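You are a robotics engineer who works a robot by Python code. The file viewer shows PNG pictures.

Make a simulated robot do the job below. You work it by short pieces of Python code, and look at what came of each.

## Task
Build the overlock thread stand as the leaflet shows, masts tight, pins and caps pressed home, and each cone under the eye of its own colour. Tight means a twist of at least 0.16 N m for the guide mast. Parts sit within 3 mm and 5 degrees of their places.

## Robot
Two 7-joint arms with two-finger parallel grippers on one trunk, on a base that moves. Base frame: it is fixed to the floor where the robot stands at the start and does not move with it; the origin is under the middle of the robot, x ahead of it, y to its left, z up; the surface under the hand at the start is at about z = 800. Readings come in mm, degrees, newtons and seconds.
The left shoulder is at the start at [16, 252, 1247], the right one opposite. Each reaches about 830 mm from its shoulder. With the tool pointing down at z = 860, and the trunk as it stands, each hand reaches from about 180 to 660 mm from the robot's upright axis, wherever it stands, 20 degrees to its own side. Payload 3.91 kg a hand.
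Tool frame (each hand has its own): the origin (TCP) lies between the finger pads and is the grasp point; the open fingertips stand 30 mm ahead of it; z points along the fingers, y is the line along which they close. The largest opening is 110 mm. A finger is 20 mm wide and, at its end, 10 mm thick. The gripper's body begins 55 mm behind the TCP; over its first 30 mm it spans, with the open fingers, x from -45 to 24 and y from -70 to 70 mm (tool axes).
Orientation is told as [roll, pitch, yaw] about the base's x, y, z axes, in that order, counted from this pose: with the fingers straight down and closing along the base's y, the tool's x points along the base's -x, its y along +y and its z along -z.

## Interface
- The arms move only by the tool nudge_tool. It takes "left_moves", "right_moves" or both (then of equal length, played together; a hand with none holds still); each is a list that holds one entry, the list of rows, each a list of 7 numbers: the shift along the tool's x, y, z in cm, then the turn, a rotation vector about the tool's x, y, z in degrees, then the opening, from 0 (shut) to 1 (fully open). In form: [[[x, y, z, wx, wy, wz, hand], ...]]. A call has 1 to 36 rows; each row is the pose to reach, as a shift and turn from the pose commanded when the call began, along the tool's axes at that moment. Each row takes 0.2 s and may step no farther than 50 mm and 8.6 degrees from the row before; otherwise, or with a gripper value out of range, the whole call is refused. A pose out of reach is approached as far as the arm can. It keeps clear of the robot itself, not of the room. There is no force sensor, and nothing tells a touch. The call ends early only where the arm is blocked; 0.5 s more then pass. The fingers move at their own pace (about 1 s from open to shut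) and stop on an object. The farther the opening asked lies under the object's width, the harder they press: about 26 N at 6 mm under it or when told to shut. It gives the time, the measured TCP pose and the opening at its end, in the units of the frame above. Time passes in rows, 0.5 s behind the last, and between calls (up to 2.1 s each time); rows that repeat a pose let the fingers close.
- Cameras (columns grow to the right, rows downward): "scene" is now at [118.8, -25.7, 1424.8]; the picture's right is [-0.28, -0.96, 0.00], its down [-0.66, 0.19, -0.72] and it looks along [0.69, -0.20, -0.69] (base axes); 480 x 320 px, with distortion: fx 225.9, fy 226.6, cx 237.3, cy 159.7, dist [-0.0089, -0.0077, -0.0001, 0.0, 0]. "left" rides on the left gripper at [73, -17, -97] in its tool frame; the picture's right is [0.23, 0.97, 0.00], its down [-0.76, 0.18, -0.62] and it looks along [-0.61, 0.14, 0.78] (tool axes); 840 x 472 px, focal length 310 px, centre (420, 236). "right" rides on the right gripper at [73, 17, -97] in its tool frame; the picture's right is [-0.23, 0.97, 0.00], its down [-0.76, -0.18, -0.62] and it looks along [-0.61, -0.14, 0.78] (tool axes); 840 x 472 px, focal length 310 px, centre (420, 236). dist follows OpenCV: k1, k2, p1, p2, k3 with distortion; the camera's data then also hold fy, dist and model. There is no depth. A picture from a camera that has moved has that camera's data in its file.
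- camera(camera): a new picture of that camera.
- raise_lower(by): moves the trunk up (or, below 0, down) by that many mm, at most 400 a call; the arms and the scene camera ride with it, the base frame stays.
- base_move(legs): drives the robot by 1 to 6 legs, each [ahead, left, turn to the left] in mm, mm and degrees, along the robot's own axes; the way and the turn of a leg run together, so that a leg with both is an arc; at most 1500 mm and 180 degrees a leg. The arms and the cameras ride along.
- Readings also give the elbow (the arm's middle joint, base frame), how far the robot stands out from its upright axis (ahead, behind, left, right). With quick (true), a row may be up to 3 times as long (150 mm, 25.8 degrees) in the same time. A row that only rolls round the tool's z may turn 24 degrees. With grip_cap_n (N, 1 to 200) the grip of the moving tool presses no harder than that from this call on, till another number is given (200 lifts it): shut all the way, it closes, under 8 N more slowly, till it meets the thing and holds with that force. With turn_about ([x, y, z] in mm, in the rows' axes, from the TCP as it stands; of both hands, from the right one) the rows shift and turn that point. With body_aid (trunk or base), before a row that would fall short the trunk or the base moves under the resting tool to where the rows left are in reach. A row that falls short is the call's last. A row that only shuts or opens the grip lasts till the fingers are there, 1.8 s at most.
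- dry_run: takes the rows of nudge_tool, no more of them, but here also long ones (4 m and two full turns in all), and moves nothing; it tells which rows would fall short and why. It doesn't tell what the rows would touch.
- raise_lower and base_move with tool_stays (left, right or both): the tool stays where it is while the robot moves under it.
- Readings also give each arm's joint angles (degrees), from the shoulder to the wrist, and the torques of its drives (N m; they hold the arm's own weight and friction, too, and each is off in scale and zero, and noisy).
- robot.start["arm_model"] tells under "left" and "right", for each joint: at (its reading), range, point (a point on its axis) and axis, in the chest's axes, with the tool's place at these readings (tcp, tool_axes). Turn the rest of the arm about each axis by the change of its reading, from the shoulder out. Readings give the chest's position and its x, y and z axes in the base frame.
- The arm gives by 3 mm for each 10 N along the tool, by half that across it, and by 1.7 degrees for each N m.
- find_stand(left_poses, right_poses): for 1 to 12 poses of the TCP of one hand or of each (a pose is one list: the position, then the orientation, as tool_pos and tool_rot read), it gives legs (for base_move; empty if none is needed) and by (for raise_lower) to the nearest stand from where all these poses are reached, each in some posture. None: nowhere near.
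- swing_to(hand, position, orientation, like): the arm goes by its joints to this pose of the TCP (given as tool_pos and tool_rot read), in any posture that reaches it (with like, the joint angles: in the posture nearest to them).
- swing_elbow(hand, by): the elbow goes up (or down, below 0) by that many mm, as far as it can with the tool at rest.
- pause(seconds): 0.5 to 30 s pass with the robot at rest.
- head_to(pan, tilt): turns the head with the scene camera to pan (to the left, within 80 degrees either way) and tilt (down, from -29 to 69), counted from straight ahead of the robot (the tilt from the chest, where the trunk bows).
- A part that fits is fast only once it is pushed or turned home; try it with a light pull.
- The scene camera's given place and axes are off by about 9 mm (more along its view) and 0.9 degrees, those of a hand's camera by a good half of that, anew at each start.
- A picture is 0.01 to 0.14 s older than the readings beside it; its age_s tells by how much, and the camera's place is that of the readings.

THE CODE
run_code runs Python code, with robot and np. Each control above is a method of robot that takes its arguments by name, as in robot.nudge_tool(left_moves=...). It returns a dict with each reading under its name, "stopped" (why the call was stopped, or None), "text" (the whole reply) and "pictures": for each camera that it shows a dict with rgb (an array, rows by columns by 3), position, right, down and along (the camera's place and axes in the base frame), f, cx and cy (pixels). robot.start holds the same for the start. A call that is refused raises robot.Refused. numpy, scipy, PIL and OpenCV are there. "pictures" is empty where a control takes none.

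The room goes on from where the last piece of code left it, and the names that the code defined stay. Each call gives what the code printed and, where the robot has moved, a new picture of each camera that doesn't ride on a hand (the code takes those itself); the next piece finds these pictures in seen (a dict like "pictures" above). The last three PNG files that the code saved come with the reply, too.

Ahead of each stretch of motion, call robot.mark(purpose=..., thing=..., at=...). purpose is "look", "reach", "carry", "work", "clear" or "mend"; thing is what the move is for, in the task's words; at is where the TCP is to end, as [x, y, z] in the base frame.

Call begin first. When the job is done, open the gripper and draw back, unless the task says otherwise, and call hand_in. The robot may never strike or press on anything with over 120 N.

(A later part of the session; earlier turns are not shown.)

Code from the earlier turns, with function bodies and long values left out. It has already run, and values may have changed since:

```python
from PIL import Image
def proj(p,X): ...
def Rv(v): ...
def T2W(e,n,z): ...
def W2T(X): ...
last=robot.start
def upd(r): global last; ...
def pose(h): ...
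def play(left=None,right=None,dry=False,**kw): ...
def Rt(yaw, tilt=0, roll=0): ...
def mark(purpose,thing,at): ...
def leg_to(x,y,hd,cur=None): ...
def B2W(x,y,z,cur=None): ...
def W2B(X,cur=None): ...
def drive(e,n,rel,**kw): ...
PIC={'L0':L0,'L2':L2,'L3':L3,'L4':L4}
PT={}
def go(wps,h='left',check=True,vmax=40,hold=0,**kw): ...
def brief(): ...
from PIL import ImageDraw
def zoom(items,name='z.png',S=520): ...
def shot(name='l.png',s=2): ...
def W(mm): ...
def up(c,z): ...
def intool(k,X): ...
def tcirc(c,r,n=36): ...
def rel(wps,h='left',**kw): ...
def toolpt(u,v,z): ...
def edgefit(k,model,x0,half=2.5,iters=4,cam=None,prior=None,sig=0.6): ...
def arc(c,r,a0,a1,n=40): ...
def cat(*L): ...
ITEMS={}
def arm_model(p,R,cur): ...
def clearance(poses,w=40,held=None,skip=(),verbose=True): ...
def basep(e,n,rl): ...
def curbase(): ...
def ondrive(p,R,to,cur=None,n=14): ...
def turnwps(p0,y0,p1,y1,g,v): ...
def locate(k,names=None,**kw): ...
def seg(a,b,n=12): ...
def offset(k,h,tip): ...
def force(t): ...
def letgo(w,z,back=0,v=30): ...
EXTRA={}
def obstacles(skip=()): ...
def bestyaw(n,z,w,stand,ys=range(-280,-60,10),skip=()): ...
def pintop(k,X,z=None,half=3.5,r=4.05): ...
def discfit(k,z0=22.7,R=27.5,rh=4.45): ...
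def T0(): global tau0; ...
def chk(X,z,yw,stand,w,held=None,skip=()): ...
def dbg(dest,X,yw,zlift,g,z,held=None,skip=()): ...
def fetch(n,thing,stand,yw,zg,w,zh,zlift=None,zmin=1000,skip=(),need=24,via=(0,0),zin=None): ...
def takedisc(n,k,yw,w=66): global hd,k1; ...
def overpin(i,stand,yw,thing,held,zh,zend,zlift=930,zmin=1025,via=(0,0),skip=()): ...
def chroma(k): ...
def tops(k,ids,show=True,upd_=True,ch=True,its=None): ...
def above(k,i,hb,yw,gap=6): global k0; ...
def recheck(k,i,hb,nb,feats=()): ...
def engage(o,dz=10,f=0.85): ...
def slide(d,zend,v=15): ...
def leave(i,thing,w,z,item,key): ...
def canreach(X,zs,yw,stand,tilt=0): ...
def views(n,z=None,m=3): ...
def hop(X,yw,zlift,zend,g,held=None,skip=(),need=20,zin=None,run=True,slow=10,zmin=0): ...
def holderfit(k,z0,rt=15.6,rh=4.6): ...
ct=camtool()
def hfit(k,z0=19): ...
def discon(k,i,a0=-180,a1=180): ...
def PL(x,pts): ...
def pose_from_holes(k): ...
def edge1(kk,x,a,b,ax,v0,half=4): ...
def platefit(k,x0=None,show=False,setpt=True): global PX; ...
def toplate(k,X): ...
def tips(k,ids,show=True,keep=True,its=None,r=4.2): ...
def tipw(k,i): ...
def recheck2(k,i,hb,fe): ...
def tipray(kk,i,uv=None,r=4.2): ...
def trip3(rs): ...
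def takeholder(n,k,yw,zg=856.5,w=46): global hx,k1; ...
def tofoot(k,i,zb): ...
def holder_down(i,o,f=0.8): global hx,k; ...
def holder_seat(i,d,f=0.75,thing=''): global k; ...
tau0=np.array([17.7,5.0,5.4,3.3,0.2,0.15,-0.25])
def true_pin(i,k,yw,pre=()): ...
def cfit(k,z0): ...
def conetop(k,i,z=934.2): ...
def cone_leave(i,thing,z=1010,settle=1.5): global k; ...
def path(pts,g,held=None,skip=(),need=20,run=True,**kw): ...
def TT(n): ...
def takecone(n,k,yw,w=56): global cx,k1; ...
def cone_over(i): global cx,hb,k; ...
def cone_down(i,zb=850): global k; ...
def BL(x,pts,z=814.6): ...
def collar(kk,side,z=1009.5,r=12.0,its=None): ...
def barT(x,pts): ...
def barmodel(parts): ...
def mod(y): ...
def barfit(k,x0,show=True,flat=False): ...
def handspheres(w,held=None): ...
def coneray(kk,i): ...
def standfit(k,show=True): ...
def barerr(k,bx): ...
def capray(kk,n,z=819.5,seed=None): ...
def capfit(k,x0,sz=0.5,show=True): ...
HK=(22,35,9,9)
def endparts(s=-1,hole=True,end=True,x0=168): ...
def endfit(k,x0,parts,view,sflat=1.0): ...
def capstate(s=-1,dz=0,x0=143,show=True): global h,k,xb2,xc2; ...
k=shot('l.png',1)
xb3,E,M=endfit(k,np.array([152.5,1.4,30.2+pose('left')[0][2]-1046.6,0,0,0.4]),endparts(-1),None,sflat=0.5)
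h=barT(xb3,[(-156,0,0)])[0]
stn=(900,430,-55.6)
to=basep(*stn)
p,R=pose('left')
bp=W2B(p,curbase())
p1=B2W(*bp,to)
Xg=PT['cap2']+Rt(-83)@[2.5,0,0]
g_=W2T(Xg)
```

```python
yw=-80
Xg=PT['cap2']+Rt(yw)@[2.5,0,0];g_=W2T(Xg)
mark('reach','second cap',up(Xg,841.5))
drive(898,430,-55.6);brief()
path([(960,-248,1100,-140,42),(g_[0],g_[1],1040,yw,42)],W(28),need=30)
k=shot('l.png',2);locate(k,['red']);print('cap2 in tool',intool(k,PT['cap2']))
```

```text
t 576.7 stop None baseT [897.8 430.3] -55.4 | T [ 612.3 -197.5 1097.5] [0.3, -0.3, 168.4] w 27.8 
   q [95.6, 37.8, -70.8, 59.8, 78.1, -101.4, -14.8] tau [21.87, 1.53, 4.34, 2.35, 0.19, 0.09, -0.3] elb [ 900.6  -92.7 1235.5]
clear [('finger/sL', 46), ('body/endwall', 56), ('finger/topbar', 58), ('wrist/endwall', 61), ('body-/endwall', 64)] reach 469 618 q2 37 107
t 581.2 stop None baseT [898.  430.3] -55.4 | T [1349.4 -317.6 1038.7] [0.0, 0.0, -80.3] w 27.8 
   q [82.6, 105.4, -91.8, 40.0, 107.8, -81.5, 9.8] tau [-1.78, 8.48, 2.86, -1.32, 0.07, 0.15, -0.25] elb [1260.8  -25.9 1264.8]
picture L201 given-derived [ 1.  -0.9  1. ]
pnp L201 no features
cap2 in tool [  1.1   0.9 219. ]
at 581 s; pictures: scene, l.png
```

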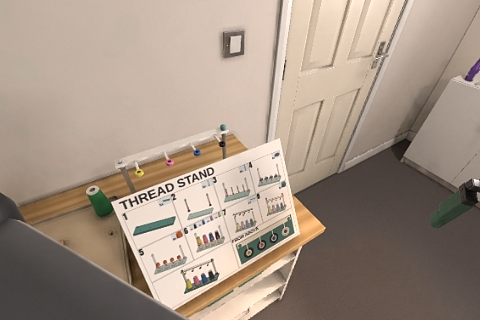

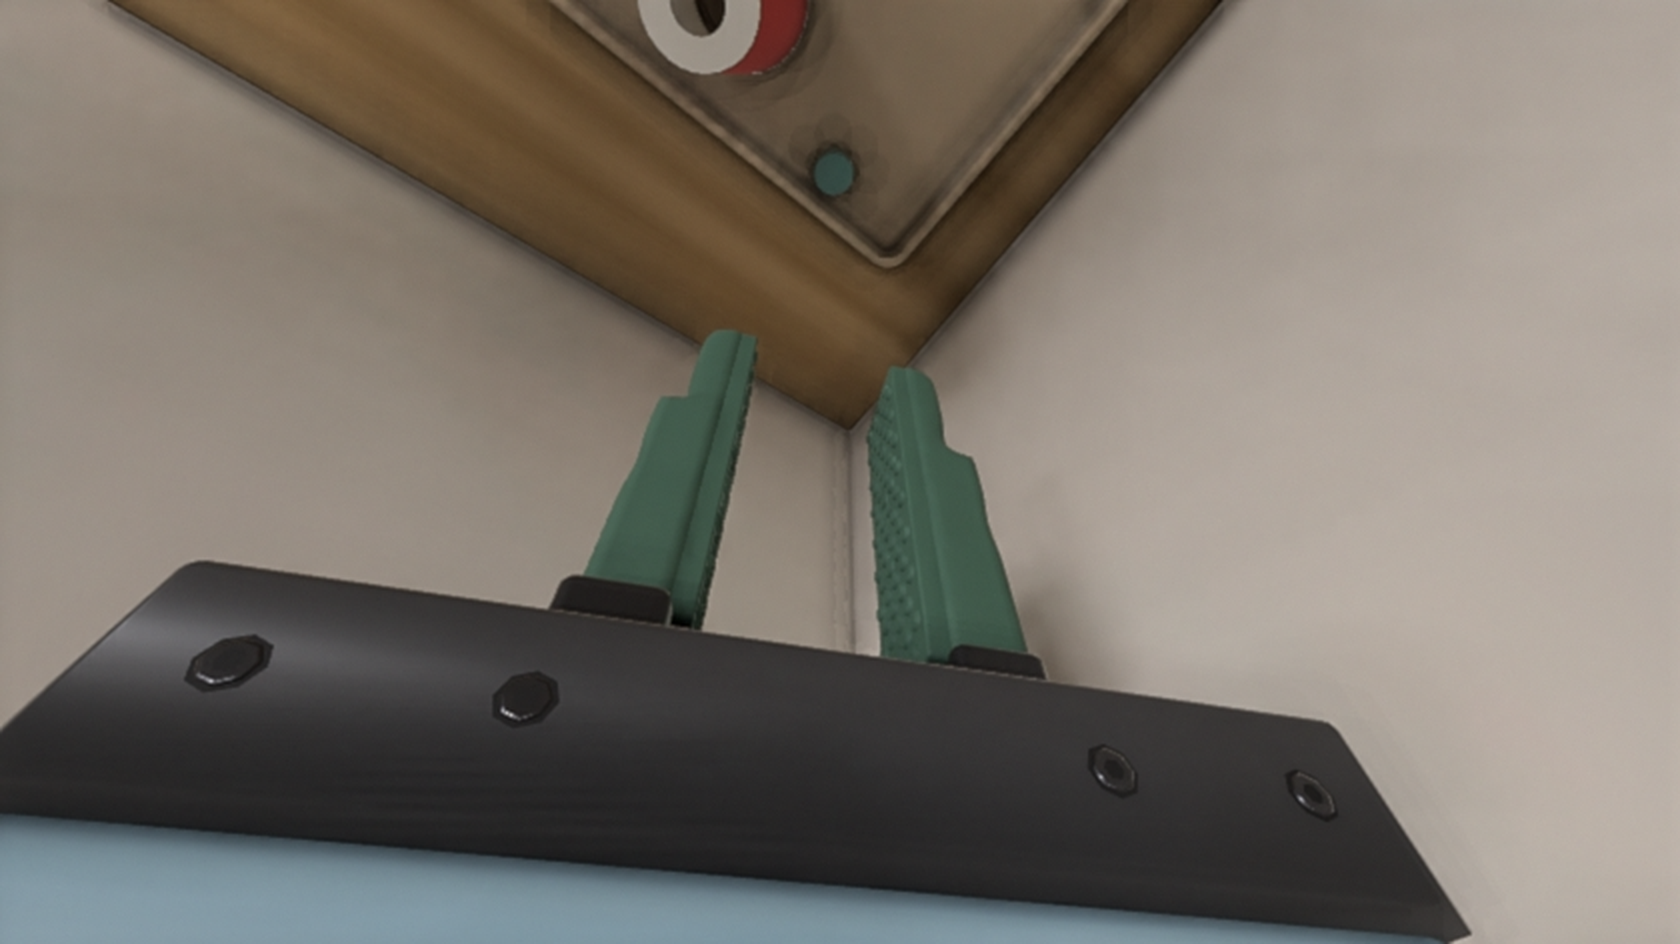

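```python
print('cap seen in tool',toolpt(416.5,86.5,219))
upd(robot.raise_lower(by=-90));brief();print(last['chest position'],last['chest axes'][0],last['stands out'],W2T(last['right_tool_pos']))
k=shot('l.png',1)
x0=intool(k,PT['cap2']);print(x0)
xc=capfit(k,x0,0.5,show=False)
u,v=proj(ct,xc);zoom([(k,u,v,30,[tcirc(xc,9),tcirc(xc+[0,0,12.7],9)])],'z1.png',S=600)
```

```text
cap seen in tool [  2.4   2.2 219. ]
t 582.8 stop None baseT [898.  430.3] -55.4 | T [1350.5 -315.5  951.1] [0.0, 0.3, -80.3] w 27.8 
   q [94.3, 110.3, -92.3, 40.9, 112.2, -81.5, 5.2] tau [-2.4, 9.37, 2.35, -1.91, 0.33, 0.19, -0.25] elb [1239.6  -31.8 1179.2]
[926.6, 230.5, 1154.7] [-0.827, -0.3538, -0.4369] [430.0, 287.0, 920.0, 560.0] [ 446.9  386.7 1076.3]
picture L202 given-derived [ 0.5 -0.8  1.1]
[ -1.2  -0.9 131.4]
cap [ -0.4   0.5 131.5]
at 583 s; pictures: scene, l.png, z1.png
```

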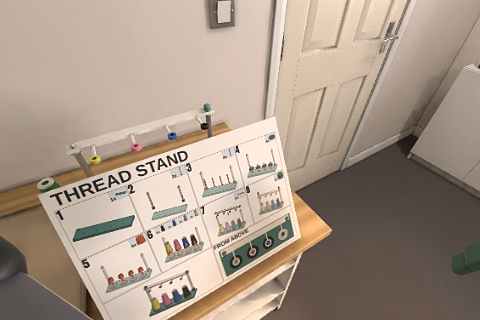

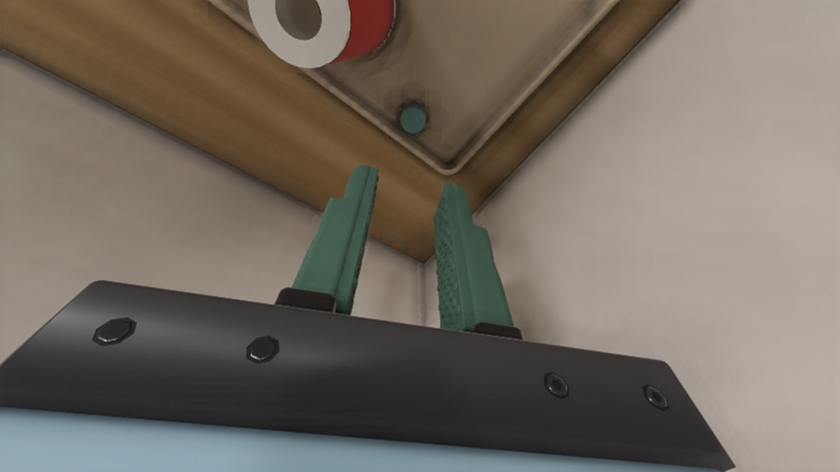

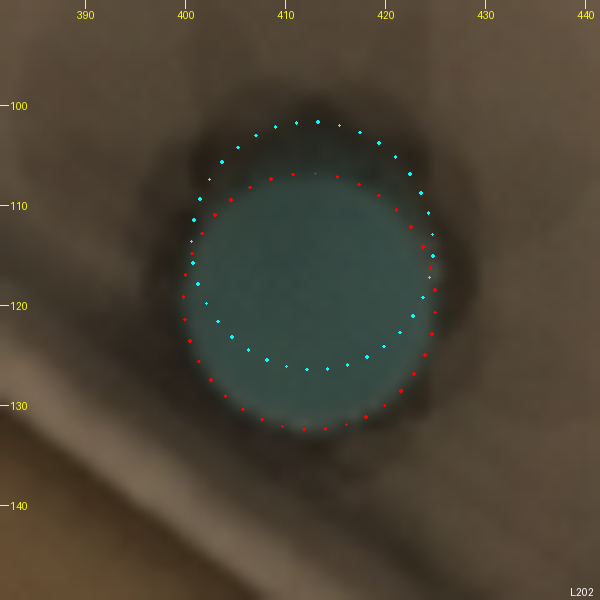

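```python
xr,E,M=edgefit(k,lambda x:arc(x,18.0,100,260,24),toolpt(299,14,39.5),half=5,iters=6,cam=ct,prior=lambda y:[(y[2]-39.5)/1.0])
print('red top in tool',xr,'expected',intool(k,PT['red']))
o=offset(k,xc,np.array([-2.5,0,21.5]));print(o)
zoom([(k,310,40,70,[E,M])],'z1.png',S=600)
```

```text
red top in tool [ 56.1 -51.7  42. ] expected [ 54.2 -52.4  40.2]
[  -0.5    2.7 -110. ]
at 583 s; pictures: z1.png
```

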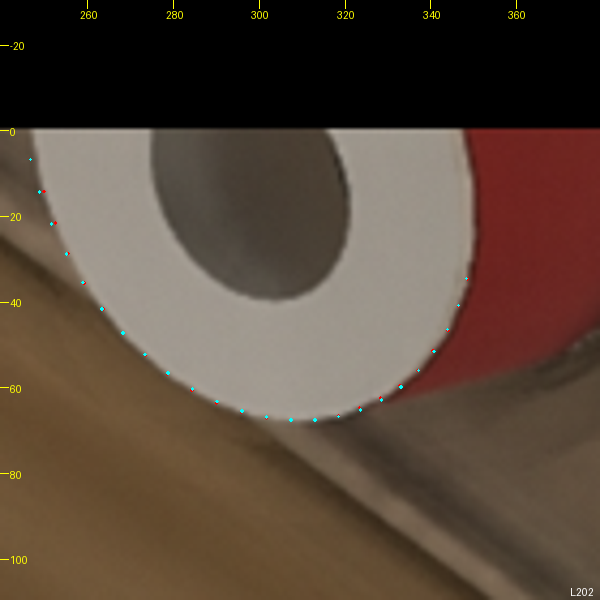

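```python
rel([((o[0],o[1],-60),W(27),30),((o[0],o[1],-80),W(27),10)])
k=shot('l.png',1)
xc=capfit(k,np.array([-2.5,0,pose('left')[0][2]-819.7]),0.7,show=False)
o=offset(k,xc,np.array([-2.5,0,21.5]));print(o)
u,v=proj(ct,xc);zoom([(k,u,v,60,[tcirc(xc,9),tcirc(xc+[0,0,12.7],9)])],'z1.png',S=700)
```

```text
t 584.4 stop None baseT [898.  430.3] -55.4 | T [1349.9 -312.9  870.8] [0.0, 0.3, -80.3] w 27.8 
   q [106.0, 106.8, -115.3, 39.0, 119.9, -71.7, 3.1] tau [-2.67, 4.51, 1.98, -2.75, 0.17, 0.14, -0.25] elb [1233.7  -39.5 1143.8]
picture L203 given-derived [ 0.4 -0.2  1.5]
cap [-4.  -0.3 51.9]
[  0.2  -1.3 -30.4]
at 584 s; pictures: scene, l.png, z1.png
```

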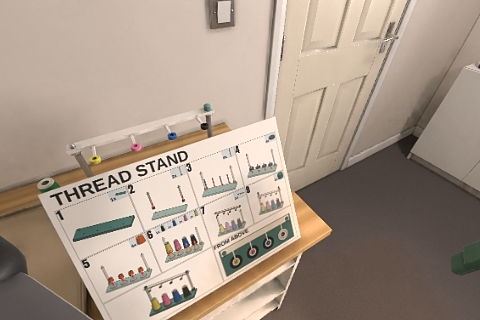

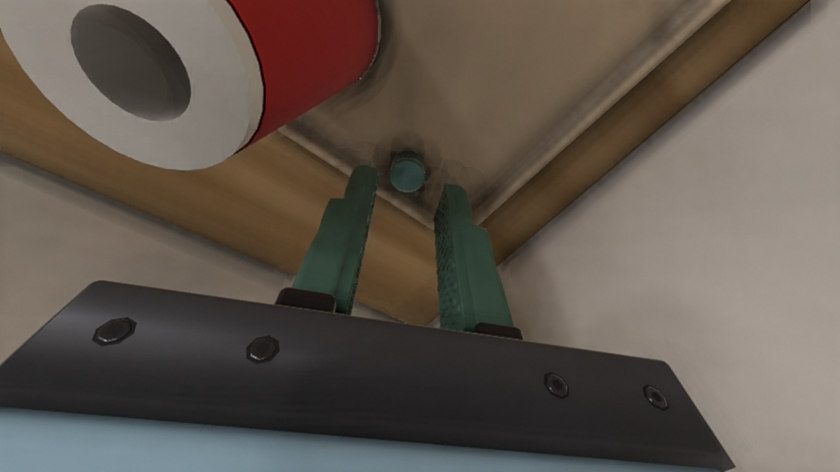

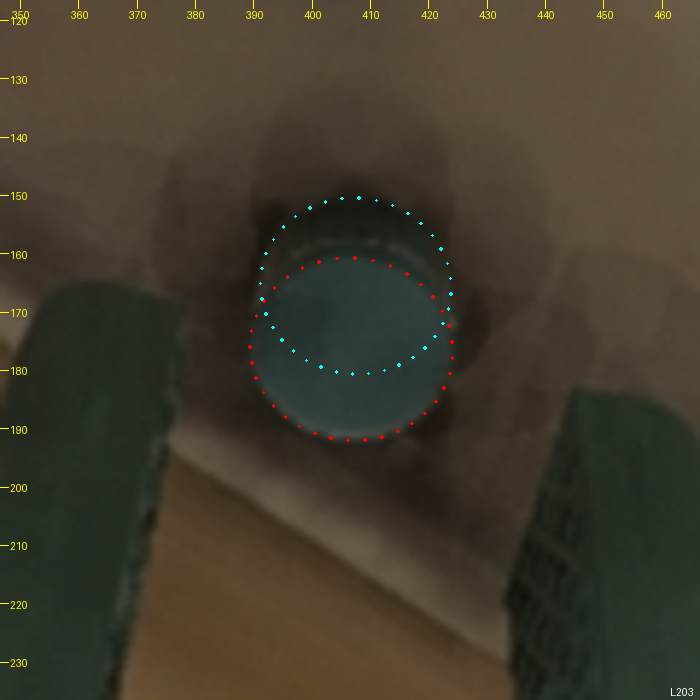

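```python
zt=xc[2]+4.7
a=toolpt(378,189.5,zt);b=toolpt(432,220.5,zt);a2=toolpt(378,194.5,zt);b2=toolpt(432,229,zt)
print(a,b,a2,b2)
d=(b-a)[:2];d/=np.linalg.norm(d);nn=np.array([d[1],-d[0]]);nn*=np.sign(nn[0])
for xt_ in(-2.5,-3,-4):
    sh_=np.array([xc[0]-xt_,xc[1]])
    print(xt_,[round(float((np.array([-10,y])+sh_-a[:2])@nn),1) for y in(-23,-13,13,23)])
print('cap to rim',(xc[:2]-a[:2])@nn)
```

```text
[-17.6 -13.8  56.6] [-31.   20.6  56.6] [-20.8 -13.3  56.6] [-37.2  22.2  56.6]
-2.5 [2.3, 5.9, 15.4, 19.0]
-3 [2.7, 6.4, 15.8, 19.5]
-4 [3.7, 7.3, 16.8, 20.4]
cap to rim 17.610146931440358
at 584 s; pictures: none, as the robot has not moved
```

```python
T0()
o=offset(k,xc,np.array([-3.2,0,21.7]))
rel([((o[0],o[1],o[2]+8),W(26),12),((o[0],o[1],o[2]),W(26),5)])
k=shot('l.png',1)
xc=capfit(k,np.array([-3.2,0,pose('left')[0][2]-819.2]),0.7,show=False)
print('force',force(tau0))
u,v=proj(ct,xc);zoom([(k,u,v,60,[tcirc(xc,9),tcirc(xc+[0,0,12.7],9)])],'z1.png',S=700)
```

```text
t 585.9 stop None baseT [898.  430.3] -55.4 | T [1349.5 -313.5  840.5] [0.0, 0.3, -80.3] w 25.8 
   q [115.4, 103.3, -131.2, 33.7, 126.5, -68.8, -0.3] tau [-2.92, 1.72, 1.29, -3.03, 0.05, 0.23, -0.27] elb [1223.6  -52.7 1127.9]
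picture L204 given-derived [ 2.2 -0.5 -0.6]
cap [ 0.6 -0.5 17.5]
force [-0.6 -1.5 -1.4]
at 586 s; pictures: scene, l.png, z1.png
```

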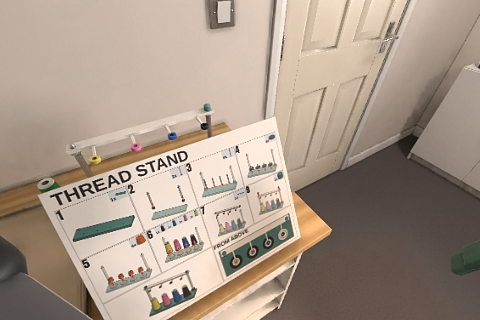

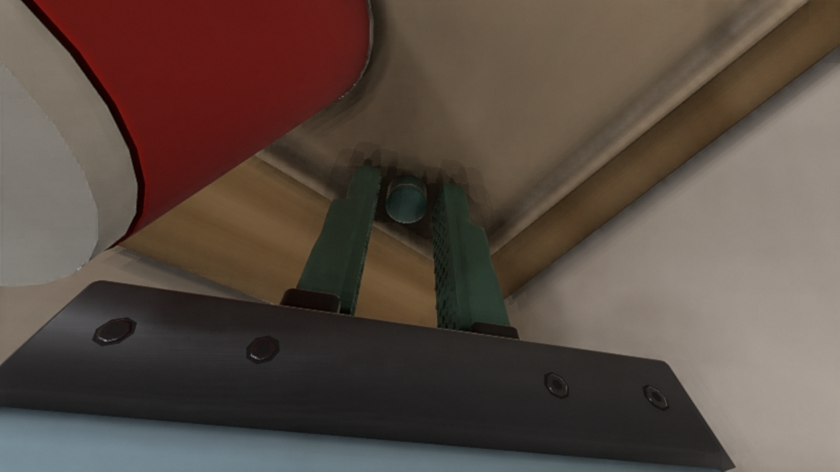

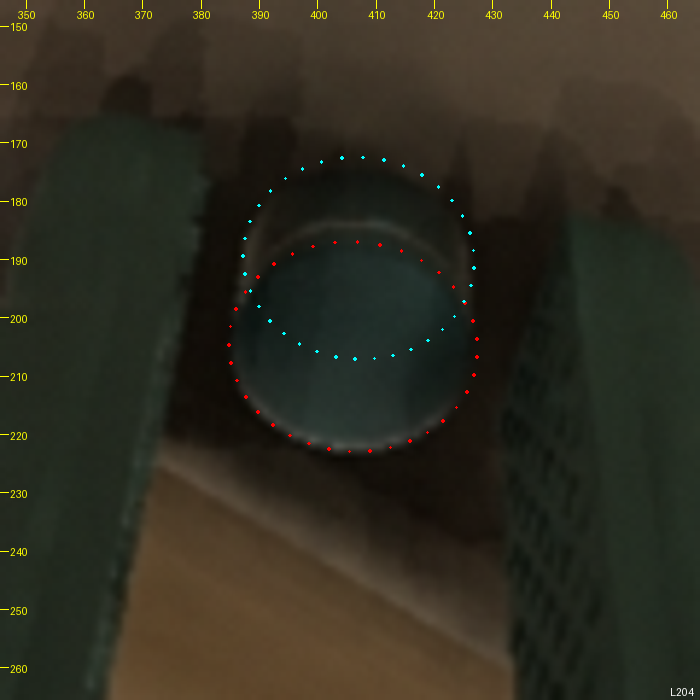

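```python
p,R=pose('left')
mark('carry','second cap onto the left mast peg',up(PT['sL'],1051))
S=[(p,R,0.0)]
play(left=S);brief()
if not 15<last['left_width']<19: raise RuntimeError('grip')
go([(up(p,p[2]+12),R,0.0,8),(up(p,960),R,0.0,30)])
del ITEMS['cap2']
k=shot('l.png',1)
xc=capfit(k,np.array([-2.3,0,21.7]),0.5,show=False)
zoom([(k,406,198,35,[tcirc(xc,9),tcirc(xc+[0,0,12.7],9)])],'z1.png',S=700)
```

```text
t 586.4 stop None baseT [898.  430.3] -55.4 | T [1349.4 -313.6  840.4] [0.0, 0.3, -80.3] w 16.3 
   q [115.3, 103.4, -131.0, 33.8, 126.5, -68.7, -0.2] tau [-2.52, 1.6, 1.11, -3.47, 0.23, 0.09, -0.23] elb [1223.6  -52.7 1127.9]
t 588.2 stop None baseT [898.  430.3] -55.4 | T [1348.6 -314.1  960.9] [0.0, 0.3, -80.3] w 16.3 
   q [93.4, 111.5, -90.1, 42.6, 111.3, -82.3, 6.1] tau [-2.58, 9.48, 2.6, -2.55, 0.24, 0.14, -0.32] elb [1243.8  -26.3 1182.4]
picture L205 given-derived [ 1.4 -1.4 -0.9]
cap [-1.5 -0.2 21.7]
at 588 s; pictures: scene, l.png, z1.png
```

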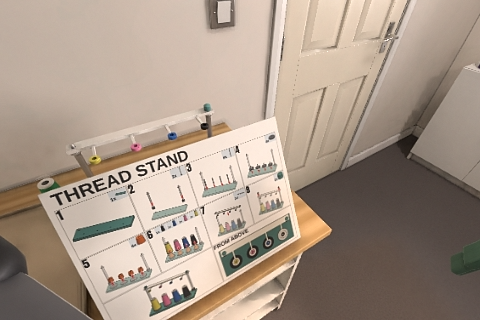

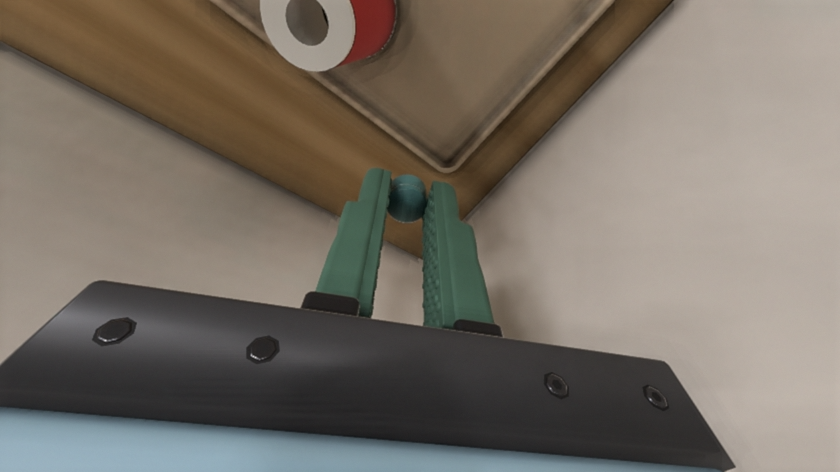

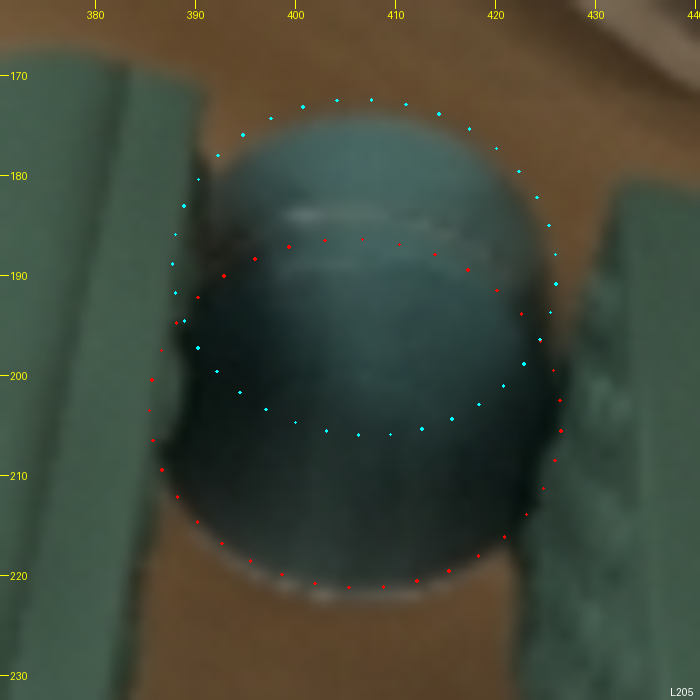

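```python
xc=capfit(k,np.array([-2.2,0.2,21.7]),0.3,show=False)
im=Image.fromarray(PIC[k]['rgb']);out=Image.new('RGB',(1680,944))
for i,ph in enumerate((45,60,75,180)):
    t=im.copy();d=ImageDraw.Draw(t)
    Rb=Rv([0,0,ph])
    org=np.array([-2.2,0,49.5])-Rb@np.array([156,0,0.])
    x=np.r_[org,0,0,ph]
    parts=[seg((168,11.1,0),(-60,11.1,0),60),seg((168,-17.05,0),(-60,-17.05,0),60),seg((170,-17,0),(170,11,0),10),arc((120,62,0),4.25,0,350,24),arc((120,62,0),9.96,0,350,30),arc((40,62,0),9.96,0,350,30),arc((156,0,0),4.6,0,350,12)]
    P_,_=cat(*parts)
    for X in barT(x,P_):
        u,v=proj(ct,X);d.ellipse([u-1,v-1,u+1,v+1],fill='yellow')
    d.text((10,10),str(ph),fill='white');out.paste(t,(i%2*840,i//2*472))
out.save('z1.png')
```

```text
cap [-1.5 -0.2 21.7]
at 588 s; pictures: z1.png
```

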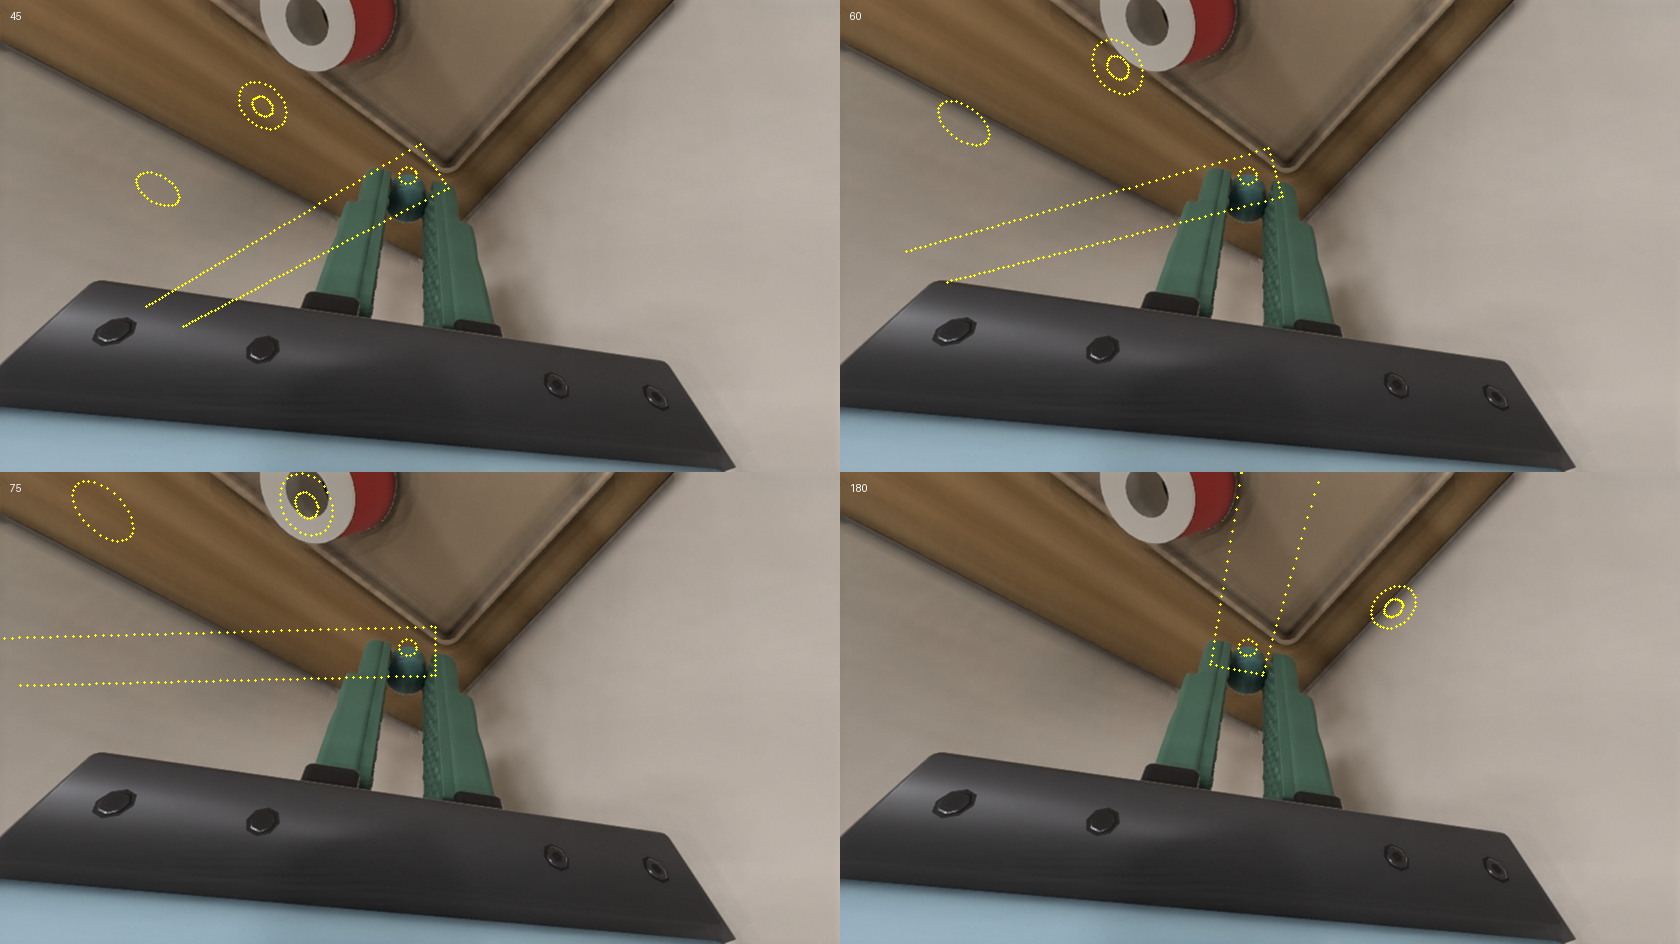

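```python
xc=np.array([-2.2,0.15,21.7]);yw=-129
upd(robot.raise_lower(by=90));brief();print(last['chest position'],last['chest axes'][0])
Xg=PT['sL']-Rt(yw)@[xc[0],xc[1],0];g_=W2T(Xg)
path([(1010,-238,1099,-114,42),(g_[0],g_[1],1093,yw,32)],0.0,held=HK,need=18)
k=shot('l.png',2)
```

```text
t 590.0 stop None baseT [898.  430.3] -55.4 | T [1347.6 -313.5 1049.5] [0.2, 0.1, -80.4] w 16.3 
   q [85.3, 107.2, -89.6, 42.7, 103.6, -83.8, 11.3] tau [-0.99, 7.38, 2.75, -1.06, 0.23, 0.08, -0.25] elb [1267.6  -17.4 1268.1]
[969.8, 248.3, 1250.7] [-0.9032, -0.3863, -0.1869]
clear [('held/sL', 26), ('finger/sL', 39), ('held/topbar', 63), ('body/endwall', 73), ('wrist/backwall', 75)] reach 445 606 q2 77 109
t 593.5 stop None baseT [898.  430.3] -55.4 | T [ 859.5 -203.1 1093.6] [-0.1, -0.2, -128.8] w 16.3 
   q [84.5, 80.9, -65.4, 101.3, 89.2, -98.7, 47.8] tau [11.46, 5.49, 5.92, 1.53, 0.28, 0.25, -0.31] elb [1146.2  -98.1 1237. ]
picture L206 given-derived [ 1.4 -1.9  0.5]
at 593 s; pictures: scene, l.png
```

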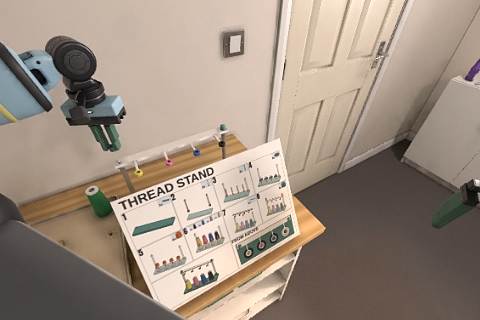

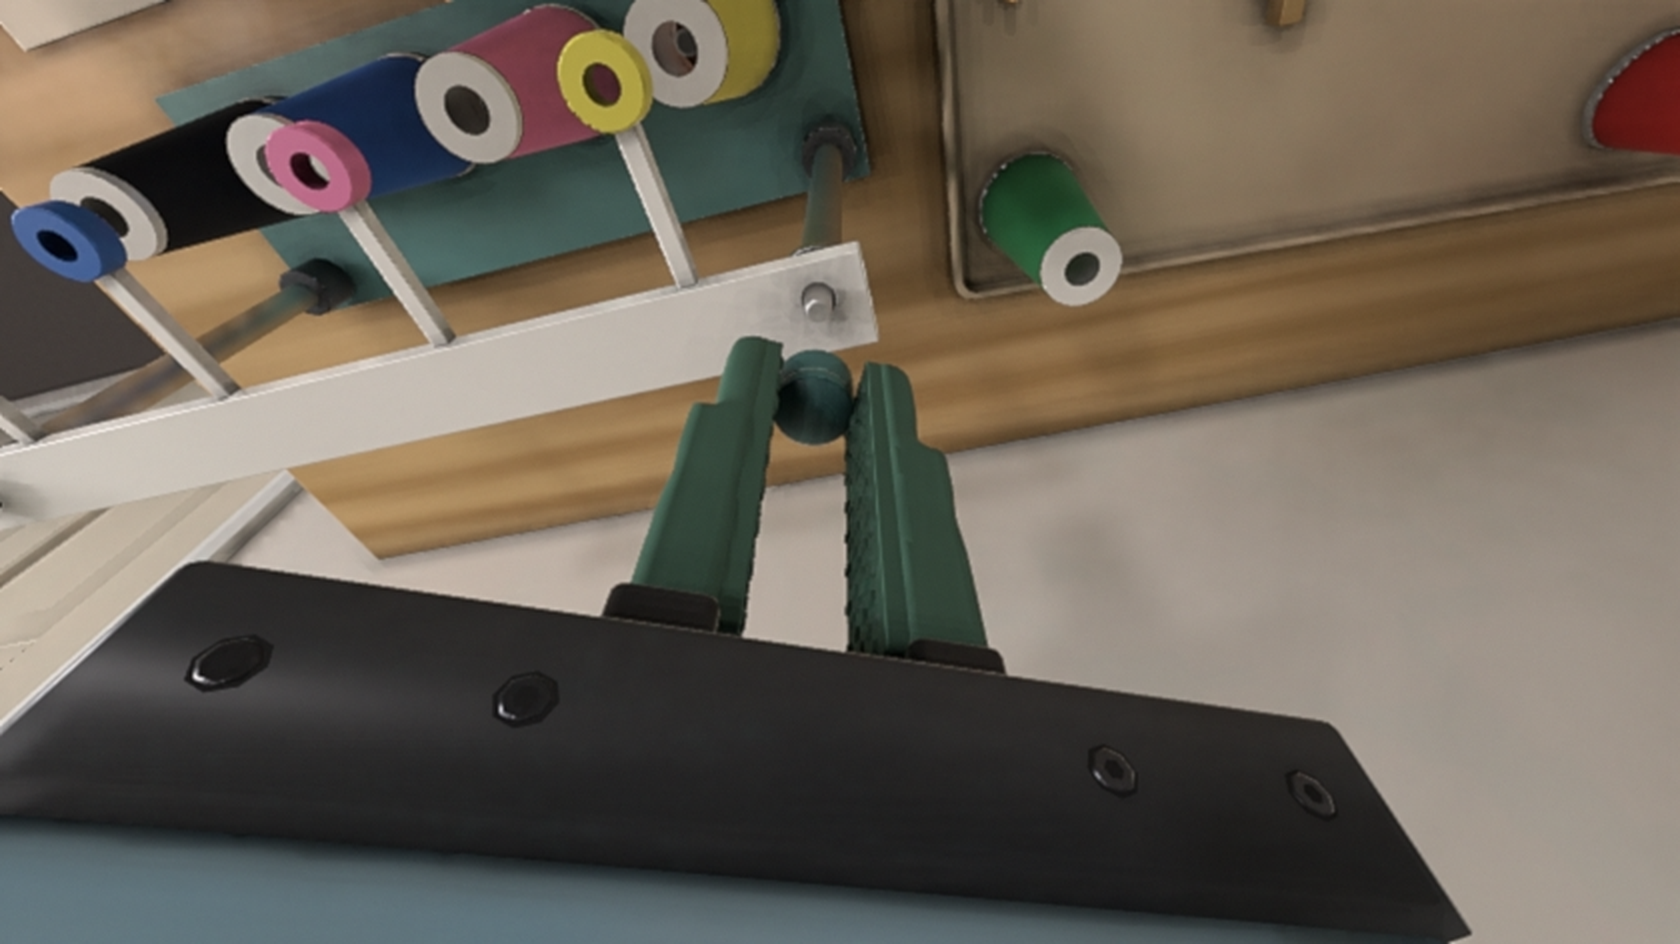

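```python
def leftparts(xmax=124,endy=-12):
    return [seg((xmax,-17.05,0),(-30,-17.05,0),36),seg((170,endy,0),(170,8,0),12),arc((120,62,0),4.25,0,350,30),arc((120,62,0),9.96,110,245,16),arc((40,62,0),4.25,0,350,20),arc((40,62,0),9.96,110,245,12),seg((110,11.1,0),(50,11.1,0),10)]
ph=62.3;hh=toolpt(409.3,148.5,76.3);x0=np.r_[hh-Rv([0,0,ph])@np.array([156,0,0.]),0,0,ph]
def endfit2(k,x0,parts,sflat=0.5,half=3):
    # rotation vector with a large yaw: flatness prior on the bar's normal
    def pri(y):
        n_=Rv(np.array(y[3:6]))[:,2];return [np.degrees(n_[0])/sflat,np.degrees(n_[1])/sflat]
    x,E,M=edgefit(k,barmodel(parts),x0,half=half,iters=10,cam=ct,prior=pri)
    print('bar',np.round(x,2).tolist(),'left hole',np.round(barT(x,[(156,0,0)])[0],2).tolist(),'res',round(float(np.median(np.linalg.norm(E-M,axis=1))),2) if len(E)==len(M) else '')
    return x,E,M
xb,E,M=endfit2(k,x0,leftparts(),half=4)
h=barT(xb,[(156,0,0)])[0]
zoom([(k,285,150,160,[E,M]),(k,409,150,25,[tcirc(h,4.6),tcirc(h+[0,0,-10],2.7),tcirc(h+[0,0,-8.7],4)])],'z1.png',S=800)
```

```text
bar [-69.06, -139.55, 76.8, 0.7, 1.03, 63.15] left hole [1.39, -0.37, 75.46] res
at 593 s; pictures: z1.png
```

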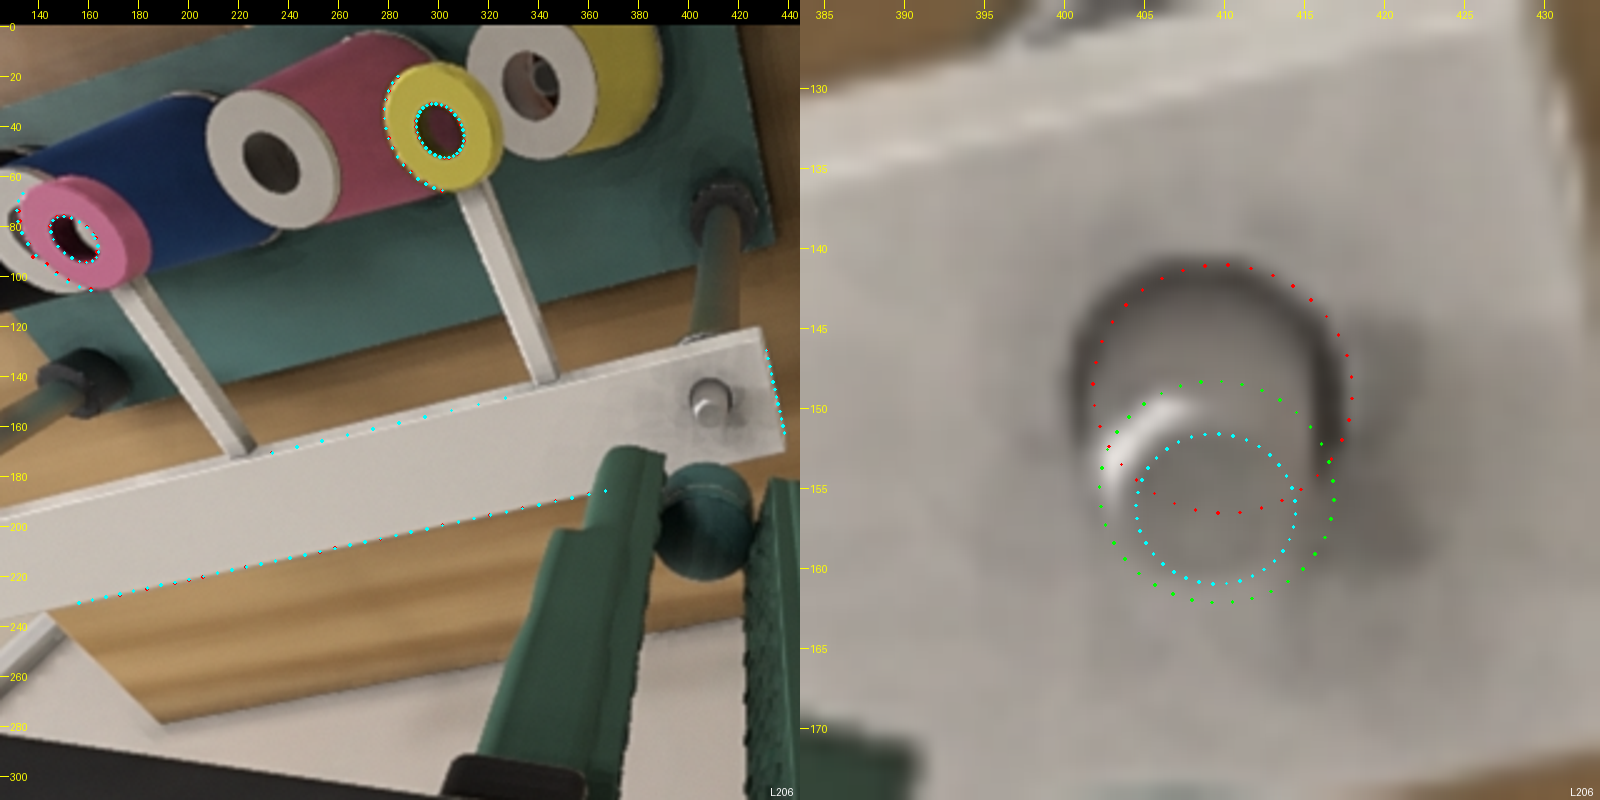

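```python
dpg=np.array([0.1,-0.45,-10]);tipc=np.array([-2.25,0.1,34.4])
o=offset(k,h+dpg,tipc);print(o)
rel([((o[0],o[1],o[2]+12),0,14),((o[0],o[1],o[2]+5),0,6)])
k=shot('l.png',1)
x0=xb.copy();x0[:3]+=tipc+[0,0,5]-(h+dpg)
xb,E,M=endfit2(k,x0,leftparts(xmax=108,endy=0),half=4)
h=barT(xb,[(156,0,0)])[0]
o=offset(k,h+dpg,tipc);print('offset',o)
zoom([(k,275,150,170,[E,M]),(k,407,190,36,[tcirc(xc,9),tcirc(xc+[0,0,12.7],9),tcirc(h+[0.1,-0.45,0],4.6)])],'z1.png',S=800)
```

```text
[  0.8   3.7 -31.1]
t 594.7 stop None baseT [898.  430.3] -55.4 | T [ 863.  -201.7 1068.2] [-0.1, -0.2, -128.8] w 16.3 
   q [81.6, 82.0, -66.7, 102.8, 88.4, -94.6, 48.2] tau [10.37, 5.54, 5.73, 1.05, 0.28, 0.24, -0.24] elb [1152.  -93. 1234.]
picture L207 given-derived [-0.2  0.1  0.3]
bar [-73.53, -140.09, 52.3, 0.65, 1.14, 63.1] left hole [-2.97, -0.97, 50.67] res 
offset [-1.7  0.1 -6.3]
at 595 s; pictures: scene, l.png, z1.png
```

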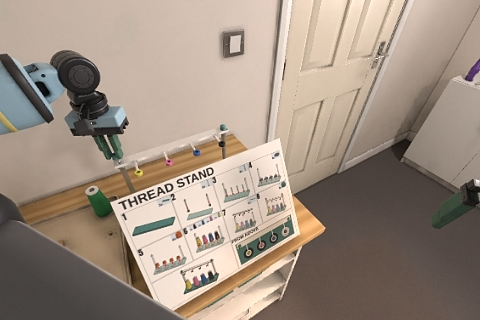

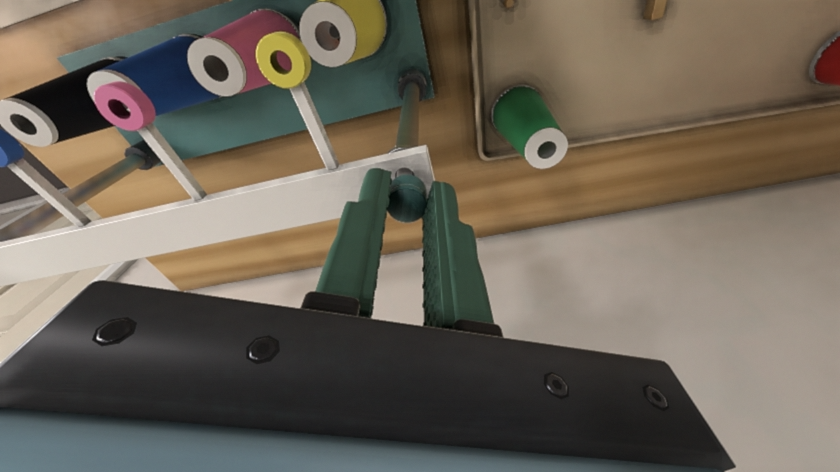

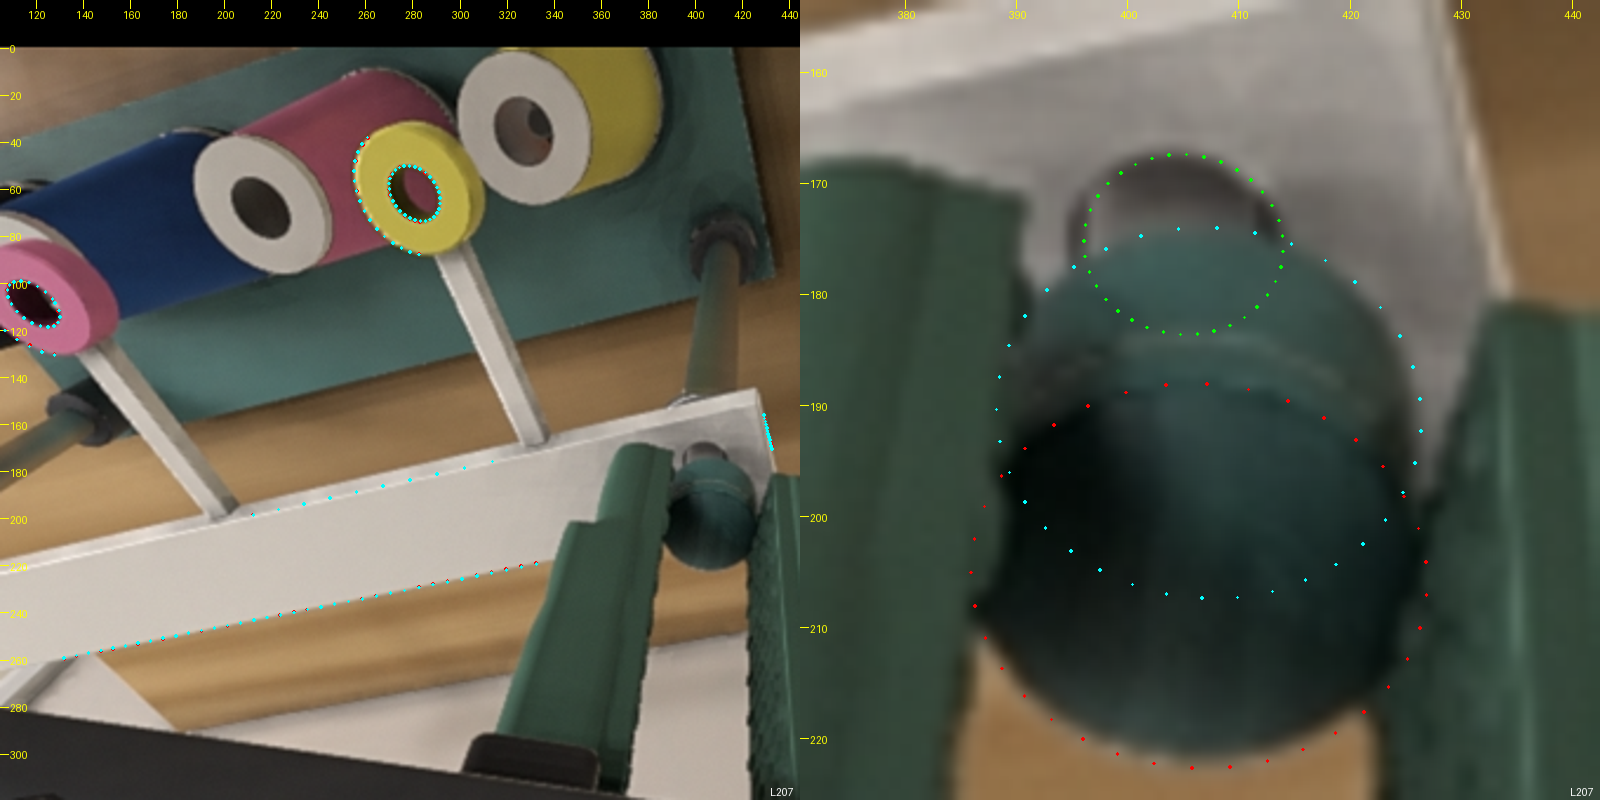

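```python
k,F=engage((-1.75,0.2),dz=10.3,f=0.85)
x0=xb.copy();x0[:3]+=[0.55,1.4,-10.3]
xb,E,M=endfit2(k,x0,leftparts(xmax=103,endy=3),half=4)
h=barT(xb,[(156,0,0)])[0]
print('offset',offset(k,h+[0.1,-0.7,0],tipc))
```

```text
t 595.9 stop None baseT [898.1 430.3] -55.4 | T [ 861.3 -199.8 1060.9] [-0.1, -0.3, -128.8] w 16.3 
   q [80.5, 82.0, -67.1, 102.9, 87.9, -93.3, 48.4] tau [8.01, 4.81, 4.01, 0.51, -0.05, 0.47, -0.3] elb [1153.4  -94.1 1235.2]
force [-1.  -1.9 -6.8]
picture L208 given-derived [2.3 0.6 0.2]
bar [-74.63, -138.83, 44.03, 0.64, 1.17, 63.15] left hole [-4.21, 0.36, 42.31] res 
offset [-1.3 -1.5 -7.9]
at 596 s; pictures: scene, z0.png, z.png
```

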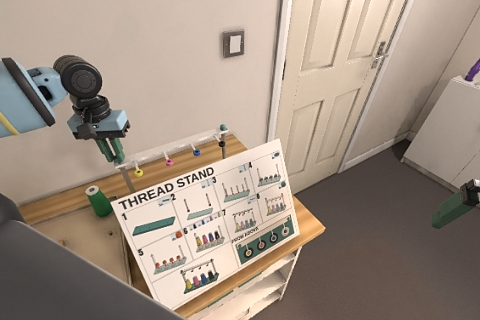

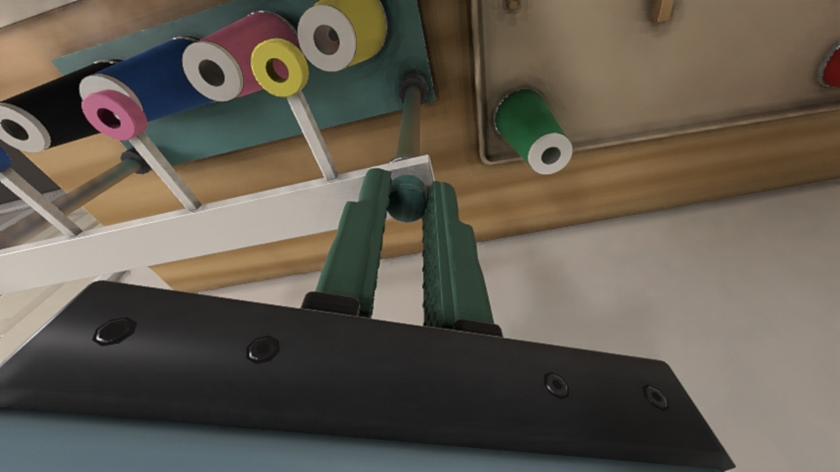

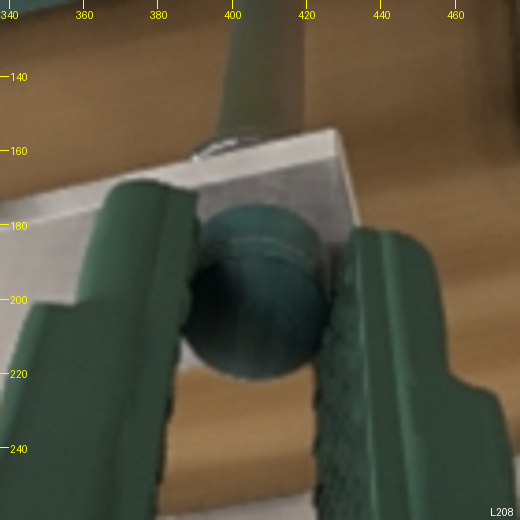

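```python
mark('mend','second cap onto the left mast peg',T2W(860,-201.2,1056))
rel([((-0.3,-0.3,2.8),0,3),((-1.1,-1.3,2.8),0,1.5),((-1.2,-1.4,-2),0,2.5)])
print('force',force(tau0))
k=shot('z0.png',1)
x0=xb.copy();x0[:3]+=[1.8,0.3,-3]
xb,E,M=endfit2(k,x0,leftparts(xmax=101,endy=4),half=4)
h=barT(xb,[(156,0,0)])[0]
print('offset',offset(k,h+[0.1,-0.7,0],tipc))
zoom([(k,275,150,170,[E,M]),(k,407,190,40,[tcirc(xc,9),tcirc(xc+[0,0,12.7],9),tcirc(h+[0.1,-0.7,0],4.6)])],'z1.png',S=800)
```

```text
t 597.3 stop None baseT [898.1 430.3] -55.4 | T [ 858.2 -200.8 1056.1] [-0.1, -0.2, -128.8] w 16.3 
   q [80.3, 81.5, -67.1, 102.4, 87.6, -93.0, 48.2] tau [10.45, 5.64, 5.54, 0.67, 0.12, 0.26, -0.29] elb [1150.6  -95.3 1231.5]
force [ 0.  -0.9 -0.4]
picture L209 given-derived [ 3.6 -0.8  1.4]
bar [-71.97, -137.81, 40.36, 0.61, 1.06, 63.08] left hole [-1.37, 1.29, 38.84] res 
offset [ 0.9  0.6 -4.4]
at 597 s; pictures: scene, z0.png, z1.png
```

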